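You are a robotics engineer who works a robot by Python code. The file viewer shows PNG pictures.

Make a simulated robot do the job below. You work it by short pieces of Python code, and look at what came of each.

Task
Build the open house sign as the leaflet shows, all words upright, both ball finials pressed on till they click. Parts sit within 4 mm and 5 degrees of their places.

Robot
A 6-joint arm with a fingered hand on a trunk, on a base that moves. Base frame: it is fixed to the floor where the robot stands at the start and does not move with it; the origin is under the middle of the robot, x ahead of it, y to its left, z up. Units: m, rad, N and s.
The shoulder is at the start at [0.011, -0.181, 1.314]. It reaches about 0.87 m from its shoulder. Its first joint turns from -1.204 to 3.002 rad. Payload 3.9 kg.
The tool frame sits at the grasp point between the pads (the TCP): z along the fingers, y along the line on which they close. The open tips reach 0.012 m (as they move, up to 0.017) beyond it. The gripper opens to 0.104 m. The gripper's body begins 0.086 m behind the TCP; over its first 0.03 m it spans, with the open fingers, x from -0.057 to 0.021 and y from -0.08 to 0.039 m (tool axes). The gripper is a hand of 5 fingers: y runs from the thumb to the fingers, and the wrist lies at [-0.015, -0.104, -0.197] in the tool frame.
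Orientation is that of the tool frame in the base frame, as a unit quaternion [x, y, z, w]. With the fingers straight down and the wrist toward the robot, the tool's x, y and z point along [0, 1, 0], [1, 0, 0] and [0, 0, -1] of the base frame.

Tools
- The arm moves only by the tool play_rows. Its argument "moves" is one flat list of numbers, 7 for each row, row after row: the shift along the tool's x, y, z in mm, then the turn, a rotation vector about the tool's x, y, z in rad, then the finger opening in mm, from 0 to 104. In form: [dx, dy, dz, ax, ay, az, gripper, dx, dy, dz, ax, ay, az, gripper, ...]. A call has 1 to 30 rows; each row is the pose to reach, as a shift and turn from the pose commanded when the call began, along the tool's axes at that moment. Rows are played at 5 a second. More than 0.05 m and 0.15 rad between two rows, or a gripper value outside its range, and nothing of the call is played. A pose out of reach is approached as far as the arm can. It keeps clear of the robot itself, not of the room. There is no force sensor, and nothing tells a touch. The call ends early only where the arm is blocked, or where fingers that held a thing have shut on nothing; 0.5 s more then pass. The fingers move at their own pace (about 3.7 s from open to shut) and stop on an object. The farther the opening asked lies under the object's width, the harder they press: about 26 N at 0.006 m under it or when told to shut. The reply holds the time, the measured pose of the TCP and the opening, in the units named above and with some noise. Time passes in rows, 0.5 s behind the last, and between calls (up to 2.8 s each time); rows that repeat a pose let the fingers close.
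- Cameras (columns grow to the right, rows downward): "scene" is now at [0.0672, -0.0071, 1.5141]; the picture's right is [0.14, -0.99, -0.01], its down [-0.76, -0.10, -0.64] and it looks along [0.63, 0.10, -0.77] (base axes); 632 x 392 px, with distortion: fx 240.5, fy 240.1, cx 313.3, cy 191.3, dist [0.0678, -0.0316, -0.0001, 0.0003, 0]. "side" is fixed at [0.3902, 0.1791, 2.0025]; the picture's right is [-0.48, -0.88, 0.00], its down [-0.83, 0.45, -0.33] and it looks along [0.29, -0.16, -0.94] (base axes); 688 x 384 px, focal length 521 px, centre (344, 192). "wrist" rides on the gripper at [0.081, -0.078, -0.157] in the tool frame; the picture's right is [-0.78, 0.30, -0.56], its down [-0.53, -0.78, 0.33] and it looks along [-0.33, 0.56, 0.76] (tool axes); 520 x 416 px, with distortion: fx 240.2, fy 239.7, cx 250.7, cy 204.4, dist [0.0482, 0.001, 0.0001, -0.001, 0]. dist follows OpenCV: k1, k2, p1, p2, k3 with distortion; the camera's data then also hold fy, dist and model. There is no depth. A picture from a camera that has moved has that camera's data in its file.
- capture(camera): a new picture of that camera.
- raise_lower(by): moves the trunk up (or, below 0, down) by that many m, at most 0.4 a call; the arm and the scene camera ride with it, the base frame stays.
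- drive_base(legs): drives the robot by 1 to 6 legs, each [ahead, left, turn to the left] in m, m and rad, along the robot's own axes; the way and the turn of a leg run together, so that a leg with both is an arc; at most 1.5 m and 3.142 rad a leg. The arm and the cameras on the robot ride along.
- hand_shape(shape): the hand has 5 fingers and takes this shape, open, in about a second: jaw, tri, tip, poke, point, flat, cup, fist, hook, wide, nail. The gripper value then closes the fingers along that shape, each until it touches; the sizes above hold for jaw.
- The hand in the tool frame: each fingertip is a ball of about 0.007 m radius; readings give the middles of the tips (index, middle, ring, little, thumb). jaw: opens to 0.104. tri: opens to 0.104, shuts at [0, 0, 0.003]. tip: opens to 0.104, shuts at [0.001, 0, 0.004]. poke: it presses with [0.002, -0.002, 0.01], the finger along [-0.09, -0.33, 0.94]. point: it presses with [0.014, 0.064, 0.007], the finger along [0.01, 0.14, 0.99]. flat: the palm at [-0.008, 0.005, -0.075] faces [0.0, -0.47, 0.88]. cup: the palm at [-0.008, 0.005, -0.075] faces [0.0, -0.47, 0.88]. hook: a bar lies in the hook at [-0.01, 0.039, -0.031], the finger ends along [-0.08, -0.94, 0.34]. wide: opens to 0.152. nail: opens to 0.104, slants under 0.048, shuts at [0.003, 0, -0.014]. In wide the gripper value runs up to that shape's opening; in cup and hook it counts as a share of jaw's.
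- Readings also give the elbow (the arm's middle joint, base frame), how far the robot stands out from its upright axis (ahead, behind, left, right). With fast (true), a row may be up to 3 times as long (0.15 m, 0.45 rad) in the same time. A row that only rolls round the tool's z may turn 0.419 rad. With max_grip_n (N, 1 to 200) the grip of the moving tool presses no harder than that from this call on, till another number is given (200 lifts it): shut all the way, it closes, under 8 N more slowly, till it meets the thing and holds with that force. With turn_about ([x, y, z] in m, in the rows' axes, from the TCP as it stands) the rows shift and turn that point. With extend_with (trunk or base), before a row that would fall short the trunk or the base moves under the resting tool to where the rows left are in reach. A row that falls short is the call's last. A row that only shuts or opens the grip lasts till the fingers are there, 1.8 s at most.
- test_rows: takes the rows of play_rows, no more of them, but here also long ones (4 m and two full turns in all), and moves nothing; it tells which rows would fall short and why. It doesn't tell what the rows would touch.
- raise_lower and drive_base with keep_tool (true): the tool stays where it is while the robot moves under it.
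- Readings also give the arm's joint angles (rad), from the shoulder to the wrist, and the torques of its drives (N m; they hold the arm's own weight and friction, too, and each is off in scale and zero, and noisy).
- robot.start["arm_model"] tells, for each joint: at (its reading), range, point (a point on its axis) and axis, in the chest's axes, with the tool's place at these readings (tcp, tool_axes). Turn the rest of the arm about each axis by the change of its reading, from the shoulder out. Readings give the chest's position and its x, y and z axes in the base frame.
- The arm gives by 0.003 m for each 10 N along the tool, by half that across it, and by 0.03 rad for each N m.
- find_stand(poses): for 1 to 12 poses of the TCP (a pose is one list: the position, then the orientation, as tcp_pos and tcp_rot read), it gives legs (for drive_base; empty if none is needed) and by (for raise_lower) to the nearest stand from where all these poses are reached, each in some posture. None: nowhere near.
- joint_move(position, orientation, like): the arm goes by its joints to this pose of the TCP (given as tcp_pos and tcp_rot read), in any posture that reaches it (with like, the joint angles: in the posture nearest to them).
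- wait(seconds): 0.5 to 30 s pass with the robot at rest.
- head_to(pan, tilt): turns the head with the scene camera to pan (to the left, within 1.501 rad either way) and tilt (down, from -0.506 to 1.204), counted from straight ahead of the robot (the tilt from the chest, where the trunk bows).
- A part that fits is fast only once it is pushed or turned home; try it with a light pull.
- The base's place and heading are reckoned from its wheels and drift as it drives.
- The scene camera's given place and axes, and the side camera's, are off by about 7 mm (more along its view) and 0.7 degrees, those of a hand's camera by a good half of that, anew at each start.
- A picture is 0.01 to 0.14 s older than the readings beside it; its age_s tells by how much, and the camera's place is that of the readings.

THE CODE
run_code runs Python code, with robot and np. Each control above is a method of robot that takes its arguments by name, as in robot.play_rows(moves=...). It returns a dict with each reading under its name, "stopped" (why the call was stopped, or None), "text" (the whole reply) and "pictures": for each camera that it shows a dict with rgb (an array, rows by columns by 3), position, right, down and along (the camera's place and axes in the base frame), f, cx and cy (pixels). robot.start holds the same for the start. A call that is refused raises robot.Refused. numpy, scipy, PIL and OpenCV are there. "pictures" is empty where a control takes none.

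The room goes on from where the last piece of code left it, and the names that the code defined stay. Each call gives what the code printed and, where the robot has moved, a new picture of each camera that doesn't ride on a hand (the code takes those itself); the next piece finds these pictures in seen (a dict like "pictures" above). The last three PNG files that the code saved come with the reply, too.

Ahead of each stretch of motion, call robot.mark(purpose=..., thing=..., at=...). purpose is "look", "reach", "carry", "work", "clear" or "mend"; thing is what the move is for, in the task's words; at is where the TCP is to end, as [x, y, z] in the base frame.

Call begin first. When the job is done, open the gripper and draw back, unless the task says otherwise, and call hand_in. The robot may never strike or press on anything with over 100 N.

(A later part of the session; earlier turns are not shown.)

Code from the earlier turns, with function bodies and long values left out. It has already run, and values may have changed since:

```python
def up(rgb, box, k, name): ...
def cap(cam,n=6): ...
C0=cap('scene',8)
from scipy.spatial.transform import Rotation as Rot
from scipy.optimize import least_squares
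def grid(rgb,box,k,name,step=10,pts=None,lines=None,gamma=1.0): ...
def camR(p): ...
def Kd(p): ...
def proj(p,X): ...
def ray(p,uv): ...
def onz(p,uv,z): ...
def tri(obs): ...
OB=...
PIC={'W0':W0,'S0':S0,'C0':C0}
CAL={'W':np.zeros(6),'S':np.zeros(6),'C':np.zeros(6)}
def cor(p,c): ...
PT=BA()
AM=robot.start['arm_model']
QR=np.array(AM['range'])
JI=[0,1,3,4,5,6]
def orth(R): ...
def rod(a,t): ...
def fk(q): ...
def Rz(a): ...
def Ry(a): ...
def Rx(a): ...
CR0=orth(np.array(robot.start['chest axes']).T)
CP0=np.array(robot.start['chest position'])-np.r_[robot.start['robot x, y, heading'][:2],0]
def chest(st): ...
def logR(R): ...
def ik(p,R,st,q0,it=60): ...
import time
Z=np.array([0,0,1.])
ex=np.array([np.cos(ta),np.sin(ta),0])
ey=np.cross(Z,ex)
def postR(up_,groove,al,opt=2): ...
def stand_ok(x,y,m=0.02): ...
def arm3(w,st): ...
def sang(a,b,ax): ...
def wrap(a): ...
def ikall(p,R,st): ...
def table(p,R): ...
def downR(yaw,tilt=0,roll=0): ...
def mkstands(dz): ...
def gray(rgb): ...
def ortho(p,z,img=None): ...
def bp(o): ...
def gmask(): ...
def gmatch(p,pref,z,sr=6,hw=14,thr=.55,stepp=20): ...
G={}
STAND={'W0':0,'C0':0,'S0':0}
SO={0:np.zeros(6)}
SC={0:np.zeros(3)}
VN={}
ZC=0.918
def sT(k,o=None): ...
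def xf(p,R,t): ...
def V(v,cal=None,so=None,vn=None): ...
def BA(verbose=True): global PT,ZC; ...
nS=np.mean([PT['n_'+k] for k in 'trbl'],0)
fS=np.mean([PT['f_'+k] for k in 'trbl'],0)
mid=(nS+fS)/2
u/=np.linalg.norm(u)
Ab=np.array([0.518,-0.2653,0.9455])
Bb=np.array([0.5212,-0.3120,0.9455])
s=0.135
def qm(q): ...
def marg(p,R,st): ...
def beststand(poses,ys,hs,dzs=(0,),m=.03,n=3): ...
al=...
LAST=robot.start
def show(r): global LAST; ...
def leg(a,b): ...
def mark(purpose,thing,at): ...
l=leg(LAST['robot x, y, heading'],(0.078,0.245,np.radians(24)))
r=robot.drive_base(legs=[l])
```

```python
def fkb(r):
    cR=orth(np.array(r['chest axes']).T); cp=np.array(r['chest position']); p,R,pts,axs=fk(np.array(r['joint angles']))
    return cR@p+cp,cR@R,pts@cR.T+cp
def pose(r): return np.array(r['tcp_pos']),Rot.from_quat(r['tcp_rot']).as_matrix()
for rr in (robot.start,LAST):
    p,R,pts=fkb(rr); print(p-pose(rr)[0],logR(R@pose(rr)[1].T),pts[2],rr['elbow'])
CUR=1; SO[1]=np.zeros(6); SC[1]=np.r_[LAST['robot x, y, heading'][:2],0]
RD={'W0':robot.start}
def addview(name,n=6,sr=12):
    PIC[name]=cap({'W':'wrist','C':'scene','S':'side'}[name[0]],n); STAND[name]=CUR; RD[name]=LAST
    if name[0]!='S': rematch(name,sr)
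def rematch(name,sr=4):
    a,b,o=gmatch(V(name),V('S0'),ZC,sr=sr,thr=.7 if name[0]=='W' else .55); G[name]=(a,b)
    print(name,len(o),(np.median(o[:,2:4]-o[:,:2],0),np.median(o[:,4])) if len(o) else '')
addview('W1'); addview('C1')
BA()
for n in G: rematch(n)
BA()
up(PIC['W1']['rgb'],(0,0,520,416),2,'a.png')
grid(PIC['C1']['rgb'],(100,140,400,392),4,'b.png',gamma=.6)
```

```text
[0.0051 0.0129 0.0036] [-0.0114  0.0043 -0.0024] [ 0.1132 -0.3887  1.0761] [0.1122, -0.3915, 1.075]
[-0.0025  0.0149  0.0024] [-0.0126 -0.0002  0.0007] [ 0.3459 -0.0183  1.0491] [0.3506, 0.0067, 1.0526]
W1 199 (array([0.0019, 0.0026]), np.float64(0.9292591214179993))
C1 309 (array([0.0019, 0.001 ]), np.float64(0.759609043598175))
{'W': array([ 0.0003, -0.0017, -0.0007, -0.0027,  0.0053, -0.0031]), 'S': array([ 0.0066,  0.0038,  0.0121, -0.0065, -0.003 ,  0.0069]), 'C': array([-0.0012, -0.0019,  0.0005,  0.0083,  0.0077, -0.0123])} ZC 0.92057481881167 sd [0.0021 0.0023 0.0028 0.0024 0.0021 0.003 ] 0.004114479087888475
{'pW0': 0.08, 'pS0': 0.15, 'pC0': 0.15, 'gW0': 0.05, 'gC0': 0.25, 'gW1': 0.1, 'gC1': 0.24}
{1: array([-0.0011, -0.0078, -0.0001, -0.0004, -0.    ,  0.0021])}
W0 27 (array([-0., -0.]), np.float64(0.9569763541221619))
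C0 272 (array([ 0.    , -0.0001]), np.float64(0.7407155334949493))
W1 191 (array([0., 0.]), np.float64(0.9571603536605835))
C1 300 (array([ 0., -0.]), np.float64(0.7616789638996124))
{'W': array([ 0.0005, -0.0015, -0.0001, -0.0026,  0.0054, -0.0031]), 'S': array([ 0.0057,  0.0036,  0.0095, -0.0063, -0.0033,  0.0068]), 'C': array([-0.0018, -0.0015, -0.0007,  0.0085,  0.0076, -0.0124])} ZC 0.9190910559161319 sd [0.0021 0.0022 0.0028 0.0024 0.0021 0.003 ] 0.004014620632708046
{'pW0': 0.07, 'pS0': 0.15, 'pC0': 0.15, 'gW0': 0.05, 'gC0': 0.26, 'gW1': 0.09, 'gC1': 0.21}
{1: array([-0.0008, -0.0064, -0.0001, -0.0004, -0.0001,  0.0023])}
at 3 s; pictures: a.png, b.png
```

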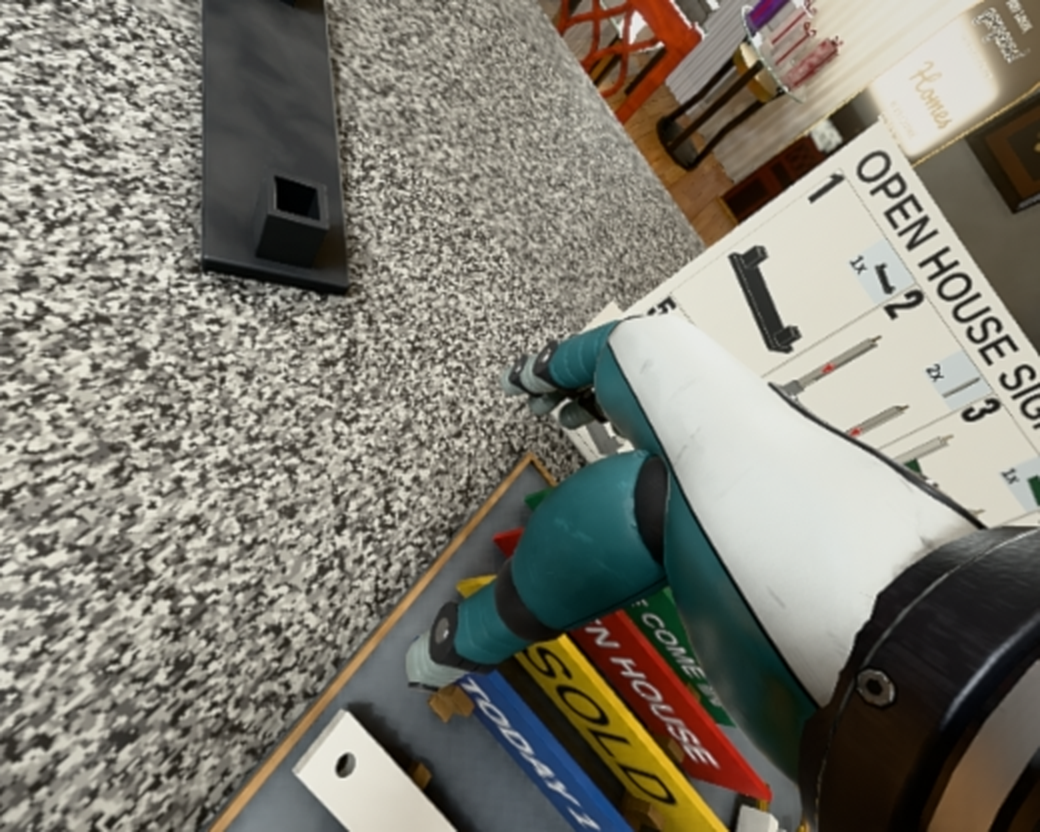

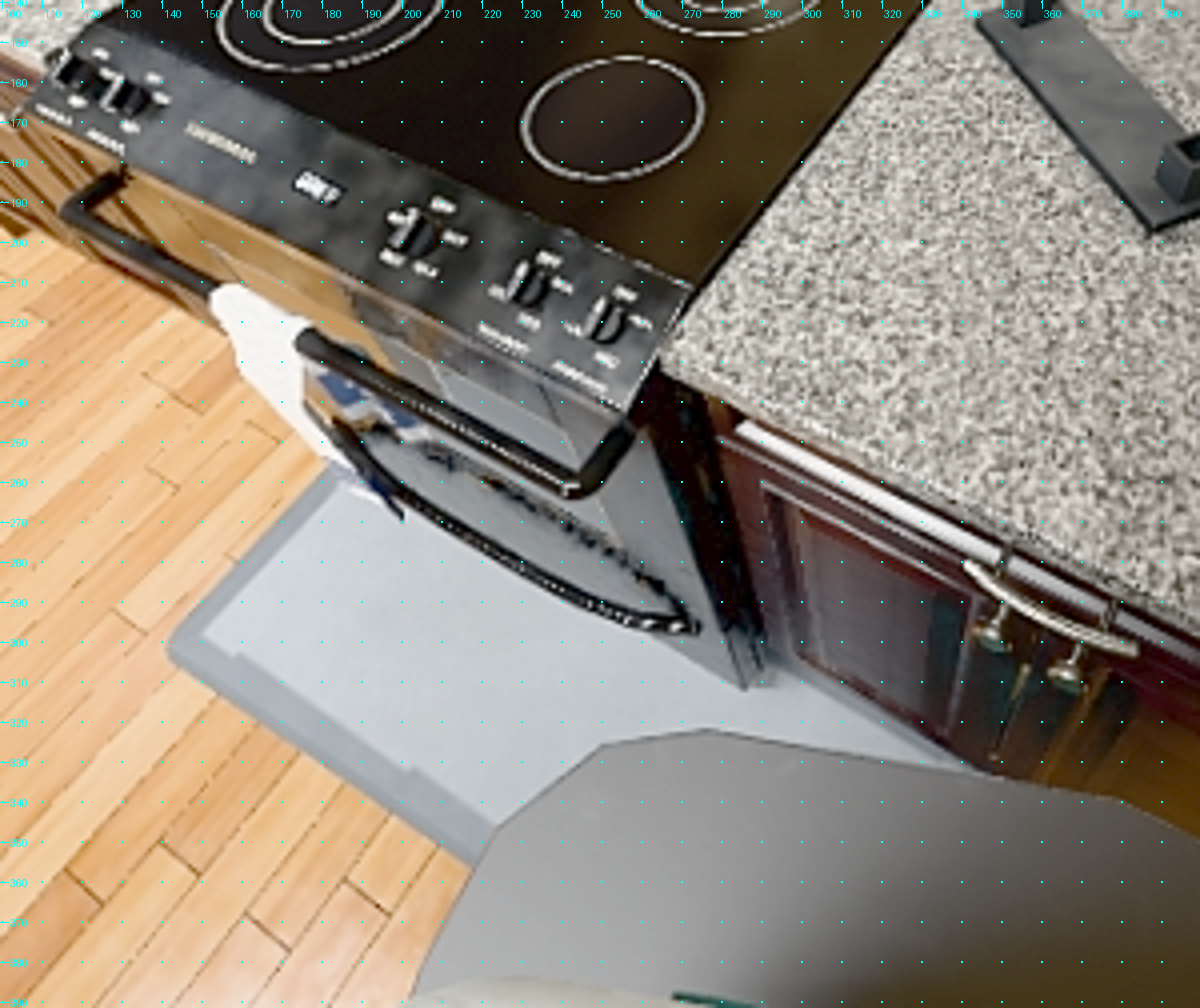

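```python
L=[robot.capture(camera='wrist')['pictures']['wrist'] for _ in range(6)]
print(np.array([np.r_[l['position'],l['along'],l['right']] for l in L]))
for v in ('W0','W1'):
    p,R=pose(RD[v]); print(R.T@(PIC[v]['position']-p),(R.T@camR(PIC[v])).T.ravel())
print(Rz(-.418)@camR(PIC['C1']),camR(C0),Rz(-.418)@(PIC['C1']['position']-SC[1]))
def interp(way,vmax=.04,wmax=.12,ease=True):
    """way: list of (p,R,g); smooth rows through them (first one is the start)."""
    d=[max(np.linalg.norm(b[0]-a[0])/vmax,np.linalg.norm(logR(a[1].T@b[1]))/wmax,1e-3) for a,b in zip(way,way[1:])]
    cum=np.r_[0,np.cumsum(d)]; T=cum[-1]
    if ease and T>2:
        n=int(np.ceil(T+1.6)); w=np.ones(n); w[0]=w[-1]=.4; w[1]=w[-2]=.8
    else: n=max(1,int(np.ceil(T-1e-6))); w=np.ones(n)
    out=[]
    for t in np.cumsum(w)/w.sum()*T:
        i=min(np.searchsorted(cum,t-1e-9)-1,len(d)-1); i=max(i,0); f=np.clip((t-cum[i])/d[i],0,1); a,b=way[i],way[i+1]
        out.append((a[0]+f*(b[0]-a[0]),a[1]@Rot.from_rotvec(f*logR(a[1].T@b[1])).as_matrix(),a[2]+f*(b[2]-a[2])))
    return out
def rows(ps,ref):
    m=[]
    for p,R,g in ps: m+=list(ref[1].T@(p-ref[0])*1000)+list(logR(ref[1].T@R))+[g]
    return [round(float(v),5) for v in m]
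def here():
    R,t=sT(CUR); p,B=pose(LAST); return R@p+t,R@B
def stnow():
    b=LAST['robot x, y, heading']; return (b[0]+SO[CUR][0],b[1]+SO[CUR][1],b[2]+SO[CUR][5],LAST['chest position'][2]-CP0[2])
def simq(ps,st=None,q=None,every=2):
    st=st or stnow(); q=np.array(LAST['joint angles']) if q is None else q
    for i,(p,R,g) in enumerate(ps):
        q,e,pts=ik(p,R,st,q)
        if i%every==0 or i==len(ps)-1 or e>1e-3: print(i,np.round(p,3),np.round(q[JI],2),'err %.4f'%e,'elb',np.round(pts[2],2),'wr',np.round(pts[4],2))
    return q
alB=np.radians(10); RB=postR(ex,Z,alB,1)
p0,R0=here()
ps=interp([(p0,R0,104),(Bb+ex*s+.085*Z,RB,40)])
simq(ps); print(robot.test_rows(moves=rows(ps+[(Bb+ex*s,RB,40)],(p0,R0)))['text'])
```

```text
[[ 0.5382  0.1481  1.2277  0.6428 -0.0663 -0.7631  0.5915 -0.59    0.5496]
 [ 0.5382  0.1481  1.2277  0.6428 -0.0663 -0.7631  0.5915 -0.59    0.5496]
 [ 0.5382  0.1481  1.2277  0.6428 -0.0663 -0.7631  0.5915 -0.59    0.5496]
 [ 0.5382  0.1481  1.2277  0.6428 -0.0663 -0.7631  0.5915 -0.59    0.5496]
 [ 0.5382  0.1481  1.2277  0.6428 -0.0663 -0.7631  0.5915 -0.59    0.5496]
 [ 0.5382  0.1481  1.2277  0.6428 -0.0663 -0.7631  0.5915 -0.59    0.5496]]
[ 0.081  -0.0778 -0.1578] [-0.7773  0.2936 -0.5563 -0.5323 -0.7784  0.3329 -0.3353  0.5549  0.7614]
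[ 0.0826 -0.0792 -0.1582] [-0.7765  0.2969 -0.5559 -0.535  -0.7767  0.3324 -0.3331  0.5554  0.7619]
[[ 0.1399 -0.7548  0.6408]
 [-0.9896 -0.0857  0.1152]
 [-0.0321 -0.6504 -0.759 ]] [[ 0.1401 -0.7631  0.6308]
 [-0.9901 -0.1002  0.0987]
 [-0.0122 -0.6384 -0.7696]] [ 0.0477 -0.0423  1.517 ]
0 [0.644 0.093 1.068] [ 0.18  0.88  2.14  0.75 -1.51  0.47] err 0.0000 elb [ 0.33 -0.12  1.11] wr [0.55 0.04 1.27]
2 [0.645 0.048 1.064] [ 0.04  1.09  2.15  0.74 -1.4   0.75] err 0.0000 elb [ 0.31 -0.17  1.16] wr [0.55 0.02 1.26]
4 [ 0.647 -0.001  1.059] [-0.1   1.29  2.12  0.74 -1.33  1.05] err 0.0073 elb [ 0.31 -0.2   1.27] wr [0.55 0.   1.26]
5 [ 0.648 -0.026  1.057] [-0.03  1.18  2.09  0.69 -1.48  1.04] err 0.0207 elb [ 0.31 -0.2   1.27] wr [ 0.56 -0.    1.26]
6 [ 0.648 -0.05   1.054] [ 0.03  1.1   2.05  0.64 -1.6   1.05] err 0.0293 elb [ 0.31 -0.2   1.27] wr [ 0.56 -0.01  1.26]
7 [ 0.649 -0.075  1.052] [ 0.06  1.06  2.    0.6  -1.68  1.08] err 0.0343 elb [ 0.31 -0.2   1.27] wr [ 0.57 -0.02  1.25]
8 [ 0.65 -0.1   1.05] [ 0.03  1.11  1.97  0.62 -1.68  1.19] err 0.0359 elb [ 0.32 -0.2   1.29] wr [ 0.58 -0.03  1.25]
9 [ 0.651 -0.124  1.047] [ 0.02  1.13  1.91  0.61 -1.7   1.26] err 0.0346 elb [ 0.32 -0.2   1.29] wr [ 0.58 -0.04  1.25]
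10 [ 0.651 -0.149  1.045] [ 0.01  1.17  1.83  0.61 -1.7   1.32] err 0.0264 elb [ 0.32 -0.2   1.28] wr [ 0.59 -0.06  1.25]
11 [ 0.652 -0.174  1.043] [-0.06  1.28  1.78  0.68 -1.64  1.44] err 0.0163 elb [ 0.32 -0.2   1.29] wr [ 0.6  -0.08  1.24]
12 [ 0.653 -0.198  1.04 ] [-0.19  1.43  1.71  0.79 -1.54  1.58] err 0.0028 elb [ 0.31 -0.2   1.26] wr [ 0.61 -0.11  1.24]
14 [ 0.654 -0.248  1.036] [ 0.13  1.15  1.46  0.51 -1.75  1.42] err 0.0000 elb [ 0.33 -0.17  1.19] wr [ 0.64 -0.15  1.24]
16 [ 0.656 -0.292  1.031] [ 0.39  1.02  1.15  0.26 -1.78  1.33] err 0.0001 elb [ 0.36 -0.13  1.17] wr [ 0.66 -0.19  1.23]
17 [ 0.656 -0.302  1.03 ] [ 0.45  1.    1.06  0.2  -1.77  1.31] err 0.0000 elb [ 0.37 -0.12  1.17] wr [ 0.67 -0.2   1.23]
would fall short: row 6, 7, 8, 9, 10, 11, 12, 13, 14, 15, 16, 17, 18 (row 6: the arm can't take that pose from this posture; short by 0.021 m and 0.105 rad; another posture of the arm reaches the last pose; with extend_with the robot looks for a place from which the rows are in reach)
fingertips at the last pose, as now bent (base frame): [[0.663, -0.354, 0.948], [0.646, -0.356, 0.95], [0.63, -0.357, 0.957], [0.619, -0.355, 0.978], [0.649, -0.237, 0.948]]
at 3 s; pictures: scene, side
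```

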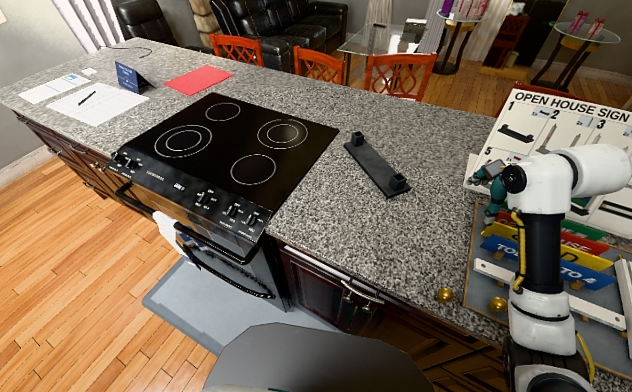

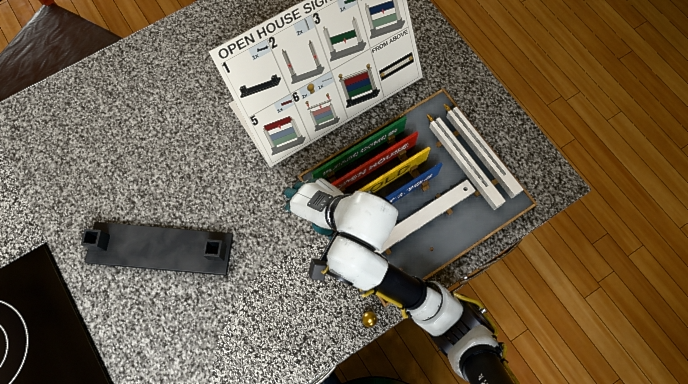

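```python
cpS=np.array(robot.start['chest position']); cpU=CR0.T@CP0+np.r_[robot.start['robot x, y, heading'][:2],0]
JP=np.array(AM['point'])@CR0.T+cpS-cpU; JA=np.array(AM['axis'])@CR0.T
for j in JI: JA[j]/=np.linalg.norm(JA[j])
T0R=CR0@orth(np.array(AM['tool_axes']).T); T0p=CR0@np.array(AM['tcp'])+cpS-cpU
CPU=CR0.T@CP0
for rr in (robot.start,LAST):
    p,R,pts=fkb(rr); print(p-pose(rr)[0],logR(R@pose(rr)[1].T))
def chest(st):
    if isinstance(st,str):
        R,t=sT(CUR); return R@np.array(LAST['chest position'])+t,R@orth(np.array(LAST['chest axes']).T)
    x,y,h,dz=st[:4]; T=Rot.from_rotvec(st[4]).as_matrix() if len(st)>4 else np.eye(3)
    return T@Rz(h)@(CPU+[0,0,dz])+[x,y,0],T@Rz(h)
def stnow(): return 'now'
def fkw(q,st='now'):
    cp,cR=chest(st); p,R,pts,axs=fk(q); return cR@p+cp,cR@R
for h in (0,.03,.06,.085): print(h,marg(Bb+ex*s+h*Z,RB,'now'))
q0=np.array(LAST['joint angles']); q1=marg(Bb+ex*s+.07*Z,RB,'now')[1]
for f in np.linspace(0,1,9): print(fkw(q0+f*(q1-q0))[0])
```

```text
[ 0.0062 -0.0001 -0.0012] [ 0.0007  0.0054 -0.0025]
[ 0.0038  0.0036 -0.0024] [-0.002   0.0058  0.0007]
0 (np.float64(0.2971692753043902), array([ 0.369 ,  0.8726,  0.    ,  1.0726,  0.1042, -1.71  ,  1.4254]))
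0.03 (np.float64(0.2337334734609109), array([ 0.3758,  0.9121,  0.    ,  1.1296,  0.1345, -1.7734,  1.41  ]))
0.06 (np.float64(0.17394999301960068), array([ 0.3961,  0.947 ,  0.    ,  1.1736,  0.1548, -1.8332,  1.3888]))
0.085 (np.float64(0.125807070768305), array([ 0.4242,  0.971 ,  0.    ,  1.2014,  0.1617, -1.8813,  1.3648]))
[0.6475 0.106  1.0665]
[0.6637 0.0653 1.0452]
[0.6765 0.0203 1.0272]
[ 0.6855 -0.0285  1.0128]
[ 0.6904 -0.0808  1.0025]
[ 0.6905 -0.1358  0.9967]
[ 0.6854 -0.1928  0.9956]
[ 0.6745 -0.2507  0.9995]
[ 0.6576 -0.3084  1.0085]
at 3 s; pictures: none, as the robot has not moved
```

```python
print('leaflet',tri([(V('S0'),(209,51)),(V('C0'),(312.5,50.3))]),tri([(V('S0'),(270.5,166.5)),(V('C0'),(310.5,137))]),tri([(V('S0'),(422.3,76.5)),(V('C0'),(417.5,141.5)),(V('W0'),(244.5,73.8))]))
print('oven',tri([(V('C0'),(123,266.5)),(V('C1'),(243,262))]),tri([(V('C0'),(192,297)),(V('C1'),(273,296.5))]),tri([(V('C0'),(127,239)),(V('C1'),(255,243))]),tri([(V('C0'),(28,258)),(V('C1'),(175.5,224))]),tri([(V('C0'),(214,307)),(V('C1'),(285.5,311.5))]))
print('mat',tri([(V('C0'),(38,371)),(V('C1'),(141,302.5))]),onz(V('C0'),[(283,300),(282,322),(204,385)],0.01))
print('drawer handle',tri([(V('C0'),(228,244)),(V('C1'),(341,280.5))]),tri([(V('C0'),(266,246.5)),(V('C1'),(383.5,302))]))
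RT=np.stack([ex,ey,Z],1); RU=np.stack([u,np.cross(Z,u),Z],1)
OBS={'counter':(np.array([.409,.086,.92])+ex*.5+ey*.8-.4*Z,RT,np.array([.5,1.36,.4])),
 'tray':(np.array([.638,-.134,.925]),RT,np.array([.17,.2,.006])),
 'rail':(np.array([.575,-.094,.94]),RT,np.array([.015,.145,.008])),
 'postA':(Ab+ex*.128,RT,np.array([.13,.012,.012])),'postB':(Bb+ex*.128,RT,np.array([.13,.012,.012])),
 'ball1':(np.array([.484,-.004,.945]),RT,np.array([.015,.015,.025])),'ball2':(np.array([.448,.092,.94]),RT,np.array([.015,.015,.025])),
 'plate':(np.r_[mid[:2],.925],RU,np.array([.147,.044,.007])),'sockN':(np.r_[nS[:2],.953],RU,np.array([.017,.017,.025])),'sockF':(np.r_[fS[:2],.953],RU,np.array([.017,.017,.025]))}
for n in ('blue','yel','red','gr'): OBS[n]=((PT[n+'_tl']+PT[n+'_tr'])/2-.03*Z,RT,np.array([.003,.12,.03]))
```

```text
leaflet (array([0.9865, 0.1294, 1.1807]), [array([-0.4,  0.4]), array([ 0.3, -0.1])]) (array([0.8383, 0.1167, 0.9257]), [array([-0.,  0.]), array([ 0., -0.])]) (array([ 0.8699, -0.2949,  0.9234]), [array([-0.1,  0.1]), array([-0.1,  0.1]), array([ 0.2, -0. ])])
oven (array([0.2952, 0.6137, 0.7872]), [array([ 0.3, -0.3]), array([-0.3,  0.2])]) (array([0.3569, 0.6318, 0.267 ]), [array([-0.2,  0.3]), array([ 0.3, -0.2])]) (array([0.3389, 0.5739, 0.8837]), [array([-0.6,  0.6]), array([ 0.6, -0.4])]) (array([0.2749, 0.9122, 0.7964]), [array([ 0.2, -0.1]), array([-0.2,  0.1])]) (array([0.3648, 0.5823, 0.0868]), [array([-0.3,  0.5]), array([ 0.4, -0.3])])
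mat (array([-0.0263,  1.3385,  0.0309]), [array([-0.1,  0.1]), array([ 0.1, -0. ])]) [[0.4729 0.2305 0.01  ]
 [0.3611 0.2099 0.01  ]
 [0.0508 0.517  0.01  ]]
drawer handle (array([0.3991, 0.3171, 0.8118]), [array([ 0.2, -0.4]), array([-0.3,  0.3])]) (array([0.406 , 0.193 , 0.8176]), [array([ 0.4, -0.8]), array([-0.6,  0.8])])
at 3 s; pictures: none, as the robot has not moved
```

```python
lu=np.array([.9865,.1294,1.1807])-np.array([.8383,.1167,.9257]); ll=np.linalg.norm(lu); lu-=ey*(lu@ey); lu/=np.linalg.norm(lu); ln=np.cross(ey,lu)
OBS['leaf']=(np.array([.854,-.089,.9245])+lu*ll/2+ln*.03,np.stack([ln,ey,lu],1),np.array([.032,.21,ll/2]))
def handS(g):
    h=g/2000+.007
    return np.array([[.006,h,.005,.009],[-.011,h,.006,.009],[-.028,h,.002,.009],[-.043,h,-.014,.009],[0,-h,.005,.009],
      [.006,h*.6+.025,-.022,.011],[-.035,h*.6+.025,-.028,.011],[0,-h*.6-.02,-.022,.012],
      [.008,.045,-.05,.014],[-.045,.045,-.055,.014],[0,-.04,-.05,.02],[-.015,.005,-.088,.042],[-.015,-.035,-.118,.042],[-.015,-.075,-.158,.045],[.086,-.086,-.168,.028]])
def spheres(q,st,g,held=None):
    cp,cR=chest(st); p,R,pts,axs=fk(q); H=handS(g)
    if held is not None: H=np.r_[H,held]
    e,w=pts[2],pts[4]
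    X=np.r_[H[:,:3]@R.T+p,[w,w+.055*axs[4],e,e*.75+w*.25,e*.5+w*.5,e*.25+w*.75,(e+pts[1])/2]]
    return X@cR.T+cp,np.r_[H[:,3],.05,.05,.06,.055,.045,.045,.06],cR@p+cp,cR@R
def sdf(X,o):
    d=np.abs((X-o[0])@o[1])-o[2]; return np.linalg.norm(np.maximum(d,0),axis=1)+np.minimum(d.max(1),0)
def clear(q,st,g,held=None,skip=()):
    X,r,p,R=spheres(q,st,g,held); ns=[n for n in OBS if n not in skip]
    D=np.array([sdf(X,OBS[n])-r for n in ns]); return D,ns,p,R
def plan(qa,qb,ga,gb,held=None,skip=(),st='now',N=9,margin=.035,upv=None,wup=1.):
    fs=np.linspace(0,1,N+2); Q0=qa+fs[:,None]*(qb-qa); gs=ga+fs*(gb-ga)
    Da=clear(qa,st,ga,held,skip)[0].min(0); Db=clear(qb,st,gb,held,skip)[0].min(0)
    cache={}
    def node(i,q):
        k=(i,q.tobytes())
        if k not in cache:
            D,_,p,R=clear(q,st,gs[i],held,skip)
            mg=np.minimum(margin,np.minimum(Da+.015*i,Db+.015*(N+1-i)))
            r=[np.maximum(0,mg-D.min(0))*40,np.maximum(0,.15-(q-QR[:,0])[JI])*5,np.maximum(0,.15-(QR[:,1]-q)[JI])*5,[max(0,.65-q[3])*3,max(0,q[1]-1.15)*3,max(0,.35-abs(q[5]))*3]]
            if upv is not None: r.append((R@upv)[:2]*wup)
            cache[k]=(np.concatenate(r),p)
        return cache[k]
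    def res(x):
        Q=Q0.copy(); Q[1:-1,JI]=x.reshape(N,6); ns=[node(i,Q[i]) for i in range(N+2)]; Pp=np.array([n[1] for n in ns])
        return np.concatenate([np.diff(Q,axis=0).ravel()*.5,np.diff(Q,2,axis=0).ravel()*1.5,np.diff(Pp,axis=0).ravel()*2,np.diff(Pp,2,axis=0).ravel()*4]+[n[0] for n in ns[1:-1]])
    s_=least_squares(res,Q0[1:-1][:,JI].ravel(),max_nfev=30); Q=Q0.copy(); Q[1:-1,JI]=s_.x.reshape(N,6); return Q,gs
from scipy.interpolate import CubicSpline
def route(a,b,qb=None,vmax=.04,wmax=.12,**kw):
    st=kw.get('st','now')
    qa,e,_=ik(a[0],a[1],st,kw.pop('qa',LAST['joint angles']))
    if qb is None: qb=min([r[1] for r in ikall(b[0],b[1],st)],key=lambda q:np.abs(q-qa).sum())
    qb,e2,_=ik(b[0],b[1],st,qb); assert e<2e-3 and e2<2e-3,(e,e2)
    Q,gs=plan(qa,qb,a[2],b[2],**kw); sp=CubicSpline(np.linspace(0,1,len(Q)),Q)
    way=[a]+[(*fkw(sp(f),st),a[2]+f*(b[2]-a[2])) for f in np.linspace(0,1,41)[1:-1]]+[b]
    return interp(way,vmax,wmax)
def check(ps,held=None,skip=(),st='now',q=None,every=2):
    q=np.array(LAST['joint angles']) if q is None else q
    for i,(p,R,g) in enumerate(ps):
        q,e,pts=ik(p,R,st,q); D,ns,_,_=clear(q,st,g,held,skip); a,b=np.unravel_index(D.argmin(),D.shape)
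        if i%every==0 or i==len(ps)-1 or e>1e-3: print(i,np.round(p,3),np.round(q[JI],2),'err %.4f'%e,'clear %.3f'%D.min(),ns[a],b)
    return q
p0,R0=here(); t=time.time()
ps=route((p0,R0,104),(Bb+ex*s+.055*Z,RB,38)); check(ps); print(time.time()-t)
print(robot.test_rows(moves=rows(ps+[(Bb+ex*s,RB,40)],(p0,R0)))['text'])
print({k:PT[k] for k in PT if k[0] in 'AB'})
```

```text
0 [0.648 0.092 1.068] [ 0.37  0.52  2.1   0.47 -1.79  0.27] err 0.0000 clear 0.072 red 2
2 [0.663 0.045 1.063] [ 0.38  0.6   2.02  0.44 -1.82  0.39] err 0.0000 clear 0.052 red 1
4 [ 0.677 -0.007  1.059] [ 0.39  0.69  1.93  0.4  -1.84  0.53] err 0.0000 clear 0.046 red 1
6 [ 0.686 -0.059  1.055] [ 0.4   0.76  1.83  0.36 -1.85  0.67] err 0.0000 clear 0.043 red 0
8 [ 0.692 -0.112  1.052] [ 0.4   0.82  1.72  0.33 -1.86  0.81] err 0.0000 clear 0.039 red 0
10 [ 0.693 -0.163  1.047] [ 0.4   0.88  1.6   0.29 -1.86  0.95] err 0.0000 clear 0.036 red 0
12 [ 0.688 -0.212  1.038] [ 0.39  0.92  1.48  0.25 -1.86  1.09] err 0.0000 clear 0.038 yel 4
14 [ 0.676 -0.257  1.022] [ 0.39  0.94  1.36  0.21 -1.86  1.23] err 0.0000 clear 0.038 blue 4
16 [ 0.66  -0.294  1.004] [ 0.38  0.95  1.23  0.17 -1.86  1.37] err 0.0000 clear 0.032 postB 0
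17 [ 0.656 -0.302  1.   ] [ 0.38  0.95  1.21  0.16 -1.86  1.4 ] err 0.0000 clear 0.030 postA 4
0.6075115203857422
every row is in reach
fingertips at the last pose, as now bent (base frame): [[0.663, -0.354, 0.948], [0.646, -0.356, 0.95], [0.63, -0.357, 0.957], [0.619, -0.355, 0.978], [0.649, -0.237, 0.948]]
{'A_ftl': array([ 0.7475, -0.2345,  0.9602]), 'A_ftr': array([ 0.7498, -0.2576,  0.9602]), 'A_g': array([ 0.5641, -0.26  ,  0.9593]), 'A_nbl': array([ 0.5167, -0.2515,  0.9387]), 'A_nbr': array([ 0.5194, -0.2748,  0.9355]), 'A_ntl': array([ 0.5164, -0.2528,  0.9592]), 'A_ntr': array([ 0.5182, -0.2749,  0.9599]), 'B_ftl': array([ 0.7522, -0.2818,  0.9597]), 'B_ftr': array([ 0.7537, -0.3048,  0.9604]), 'B_g': array([ 0.5678, -0.3074,  0.9594]), 'B_nbl': array([ 0.5199, -0.2983,  0.9393]), 'B_ntl': array([ 0.519 , -0.2982,  0.9624]), 'B_ntr': array([ 0.5218, -0.3216,  0.9623])}
at 3 s; pictures: scene, side
```

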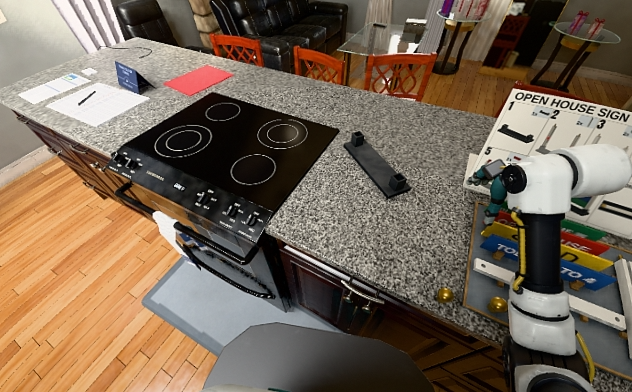

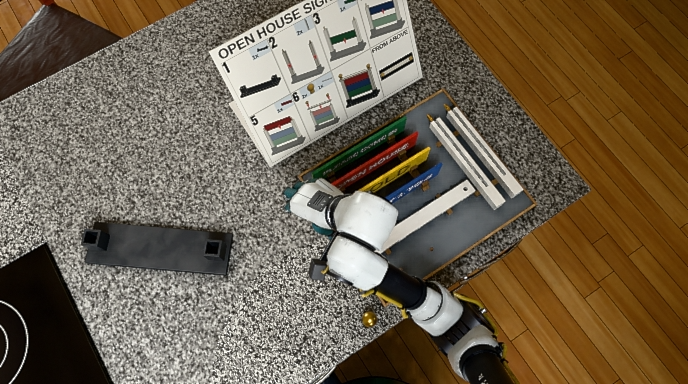

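```python
CMD=(p0,R0,104)
HIST=[]
def play(ps,**kw):
    global CMD
    assert len(ps)<=30
    r=robot.play_rows(moves=rows(ps,CMD),**kw); show(r); CMD=ps[-1]
    p,R=here(); print(' err vs cmd mm',(p-CMD[0])*1000,'rot',logR(R@CMD[1].T),list(r['pictures']))
    extra=[k for k in r if k not in robot.start]
    if extra: print({k:r[k] for k in extra})
    HIST.append((CUR,CMD,{k:v for k,v in r.items() if k!='pictures'}))
    return r
Bb=np.array([0.5205,-0.310,0.948]); Ab=np.array([0.5173,-0.2637,0.948])
ps=route(CMD,(Bb+ex*s+.05*Z,RB,36))
r=play(ps); print(r['text'])
addview('W2'); up(PIC['W2']['rgb'],(0,0,520,416),2,'a.png')
```

```text
stopped None | t 6.7 tcp [0.6536, -0.2954, 1.0048] [0.995, 0.033, -0.089, 0.011] grip 0.0359 
 q [0.41, 0.918, 0.0, 1.203, 0.103, -1.878, 1.389] tau [15.36, 13.72, 0.35, 3.89, -1.3, -0.01, -0.2] 
 base [0.0772, 0.2533, 0.418] trunk [-0.416, 0.041] chest [0.0497, 0.1886, 1.3163]
 err vs cmd mm [-1.1178 -0.2417  6.9096] rot [-0.0167  0.0032 -0.005 ] []
{"joints allow a turn about the tool's z of": [0.524, -0.349]}
clock: 6.7
tcp_pos: [0.6536, -0.2954, 1.0048]
tcp_rot: [0.995, 0.033, -0.089, 0.011]
grip_width: 0.0359
shape: jaw
fingertips: [[0.006, 0.0253, 0.0044], [-0.0109, 0.0245, 0.0041], [-0.0278, 0.0243, 0.0003], [-0.0433, 0.0271, -0.0121], [0.0007, -0.0257, 0.0035]]
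joint angles: [0.41, 0.918, 0.0, 1.203, 0.103, -1.878, 1.389]
joint torques: [15.36, 13.72, 0.35, 3.89, -1.3, -0.01, -0.2]
elbow: [0.3674, -0.1072, 1.1417]
joints allow a turn about the tool's z of: [0.524, -0.349]
trunk travel left (down, up): [-0.416, 0.041]
robot x, y, heading: [0.0772, 0.2533, 0.418]
stands out: [0.424, 0.3, 0.283, 0.79]
chest position: [0.0497, 0.1886, 1.3163]
chest axes: [[0.9142, 0.4051, 0.0123], [-0.4053, 0.9135, 0.0356], [0.0032, -0.0376, 0.9993]]
head pan, tilt: [0.141, 0.88]
W2 16 (array([ 0.0064, -0.0075]), np.float64(0.9517283141613007))
at 7 s; pictures: scene, side, a.png
```

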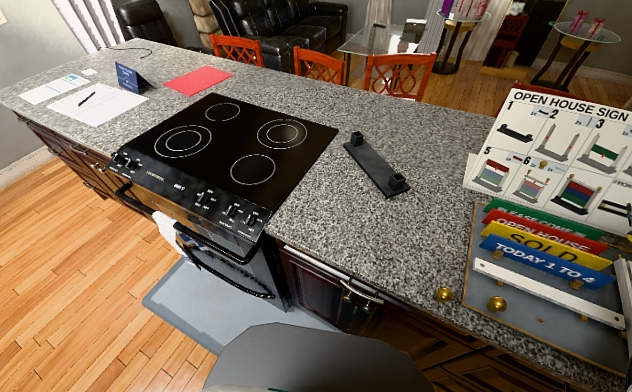

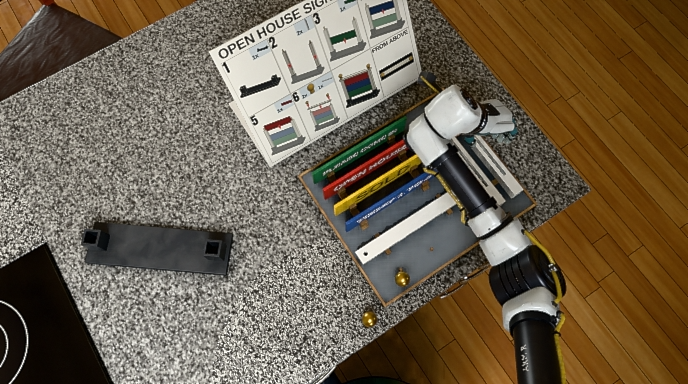

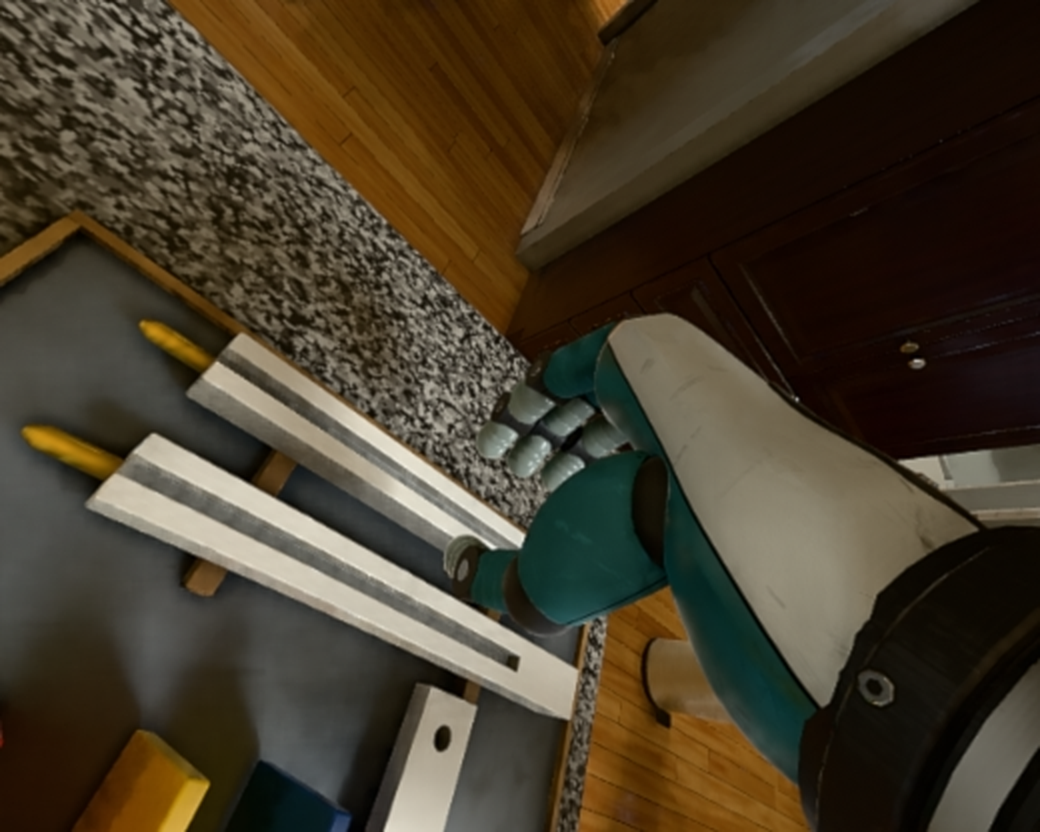

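```python
def ov(v,box,k,name,names=None,gamma=.8,extra=None,lines=None,step=10):
    p=V(v); X=[PT[n] for n in (names if names is not None else PT)]
    if extra is not None: X+=list(extra)
    L=[proj(p,np.linspace(a,b,12)) for a,b in lines] if lines is not None else None
    grid(p['rgb'],box,k,name,pts=proj(p,X) if len(X) else None,gamma=gamma,lines=L,step=step)
ov('W2',(0,95,160,305),6,'a.png'); ov('W2',(170,180,340,390),6,'b.png'); ov('W1',(90,60,190,160),10,'c.png',gamma=.5)
```

```text
at 7 s; pictures: a.png, b.png, c.png
```

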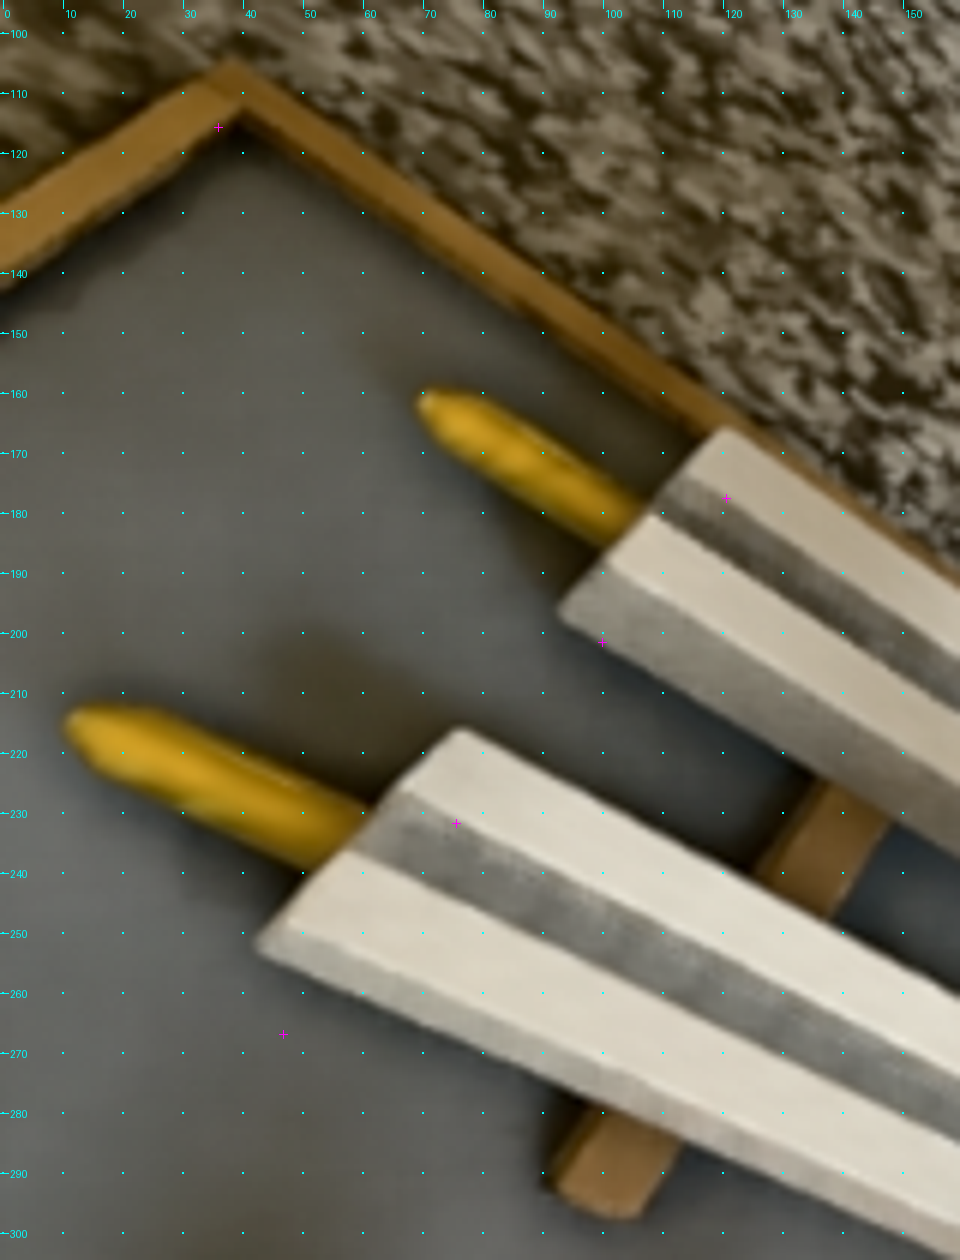

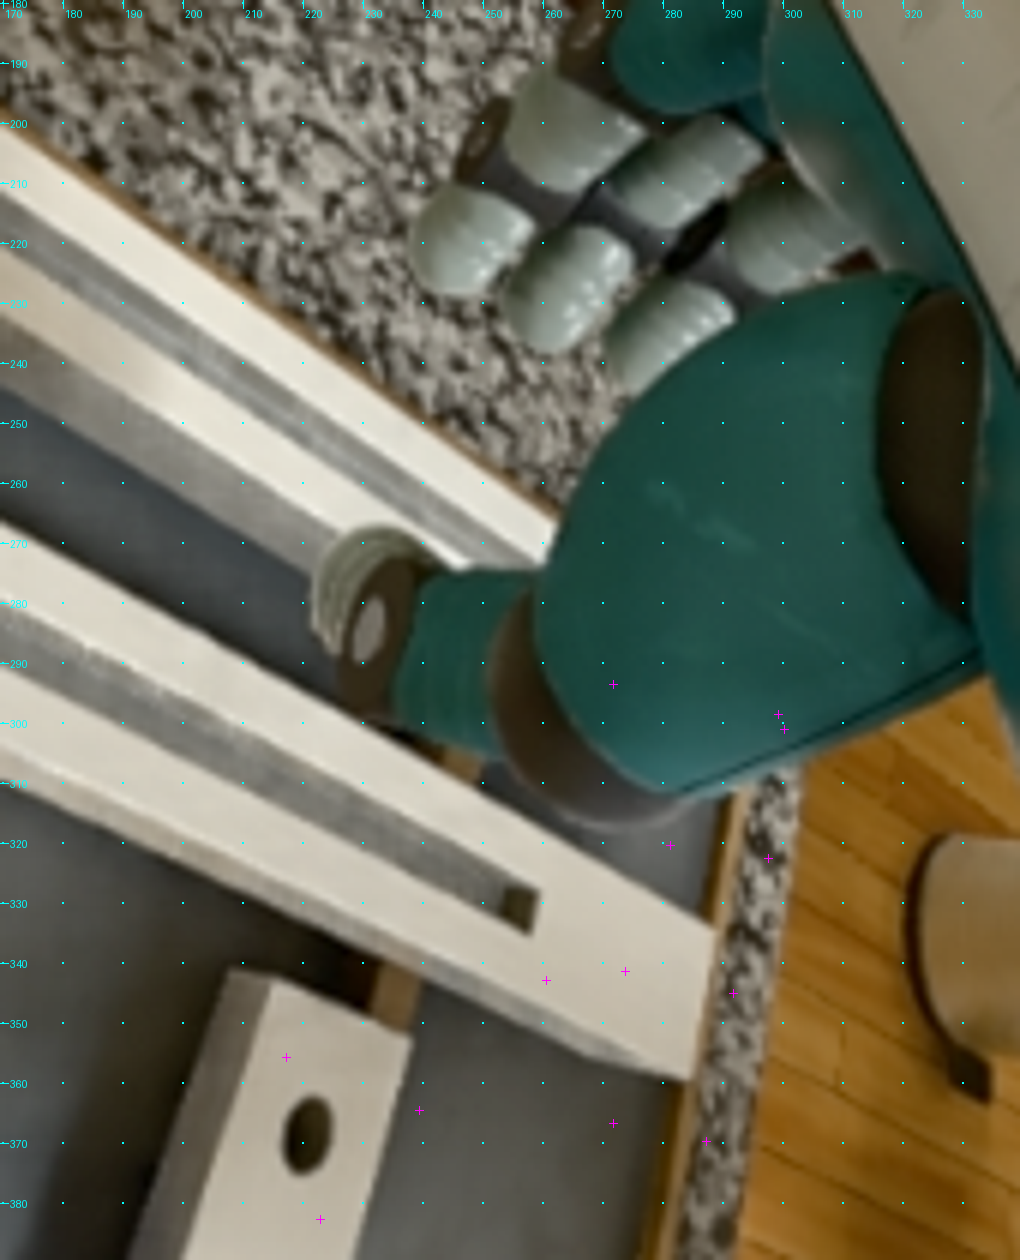

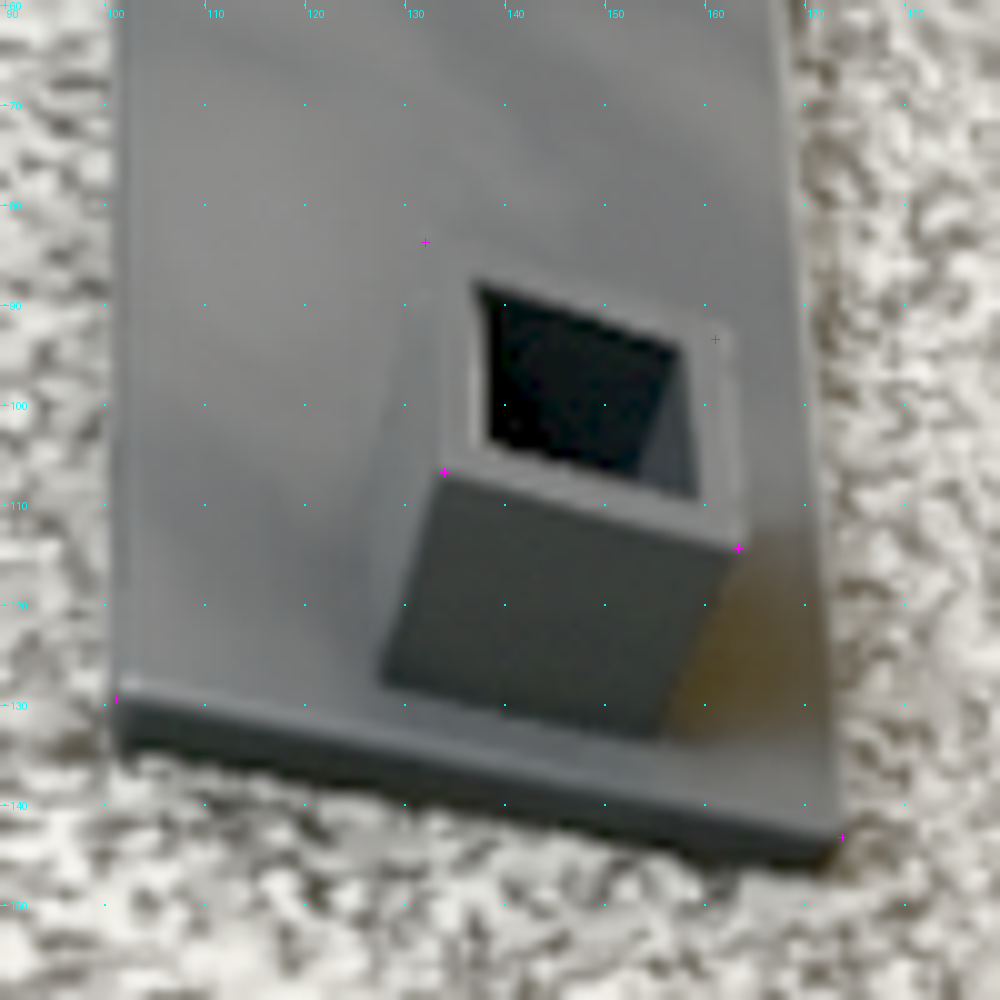

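```python
OB['W2']=dict(t_fr=(38.3,104),B_ftr=(120,165.2),B_ftl=(100.3,188.8),A_ftr=(76,215.6),A_ftl=(47,248),A_ntr=(289.3,334.5),A_ntl=(285,360),A_g=(258.7,331.7),r_fr=(214.8,342.3),r_nr=(238.2,352.6),r_hr=(220.8,368.8),A_nbl=(268.5,356.5))
OB['W1']=dict(n_l=(133.8,106.6),n_b=(163.5,114.5),p_b=(100.8,128.6),p_r=(173.5,143.5))
def mount():
    Ps=[];Rs=[]
    for v in RD:
        if v[0]=='W':
            p,R=pose(RD[v]); Ps.append(R.T@(PIC[v]['position']-p)); Rs.append(R.T@orth(camR(PIC[v])))
    return np.mean(Ps,0),orth(np.mean(Rs,0)),np.array(Ps)
MP,MR,Ps=mount(); print(Ps)
def toolcam(v=None,cal=None):
    q=dict(PIC[v or 'W0']); q['position']=MP; q['right'],q['down'],q['along']=MR.T; return cor(q,CAL['W'] if cal is None else cal)
ft=np.array(LAST['fingertips'])
print(proj(toolcam(cal=np.zeros(6)),ft)); print(proj(toolcam(),ft))
BA(); print(VN); print(proj(toolcam(),ft))
def circ(p,c,r):
    d=c-p['position']; d/=np.linalg.norm(d); a=np.cross(d,[0.1,0.2,1]); a/=np.linalg.norm(a); b=np.cross(d,a); t=np.linspace(0,2*np.pi,25)[:,None]
    return proj(p,c+r*(np.cos(t)*a+np.sin(t)*b))
tc=toolcam(cal=np.zeros(6))
grid(PIC['W2']['rgb'],(200,180,320,310),8,'a.png',lines=[circ(tc,c,.007) for c in ft])
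grid(PIC['W0']['rgb'],(190,160,320,360),6,'b.png',lines=[circ(tc,c,.007) for c in np.array(robot.start['fingertips'])])
```

```text
[[ 0.081  -0.0778 -0.1578]
 [ 0.0826 -0.0792 -0.1582]
 [ 0.0812 -0.0777 -0.1572]]
[[249.6751 220.4349]
 [264.559  230.8978]
 [281.4772 239.4741]
 [304.4684 242.2214]
 [235.4147 279.7353]]
[[247.7417 221.5671]
 [262.5904 232.0145]
 [279.4532 240.5941]
 [302.3551 243.4067]
 [233.2113 281.0406]]
{'W': array([ 0.0025,  0.0012,  0.0015, -0.003 ,  0.0055, -0.0033]), 'S': array([ 0.0048,  0.0028,  0.0026, -0.0057, -0.003 ,  0.0071]), 'C': array([-0.0017,  0.0004, -0.0046,  0.0086,  0.0083, -0.0121])} ZC 0.9144376739742025 sd [0.0018 0.0012 0.0019 0.0022 0.0018 0.0026] 0.003025921777608646
{'pW0': 0.1, 'pS0': 0.17, 'pC0': 0.17, 'pW2': 0.14, 'pW1': 0.31, 'gW0': 0.06, 'gC0': 0.25, 'gW1': 0.09, 'gC1': 0.21, 'gW2': 0.06}
{1: array([-0.0006, -0.0023, -0.0002, -0.0002, -0.    ,  0.003 ])}
{'W0': array([-0.0001, -0.0003, -0.0001, -0.0012,  0.0011, -0.    ]), 'C0': array([ 0.0002,  0.    , -0.0001,  0.0006,  0.0005,  0.0004]), 'W1': array([ 0.0002,  0.0003,  0.0002, -0.0003,  0.0009,  0.0005]), 'C1': array([-0.0002, -0.    ,  0.0001, -0.0001, -0.0001, -0.001 ]), 'W2': array([-0.    ,  0.0001, -0.    ,  0.0008, -0.0011, -0.0011])}
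[[245.3875 218.3696]
 [260.4026 228.9697]
 [277.4123 237.647 ]
 [300.4508 240.4407]
 [230.3549 277.8637]]
at 7 s; pictures: a.png, b.png
```

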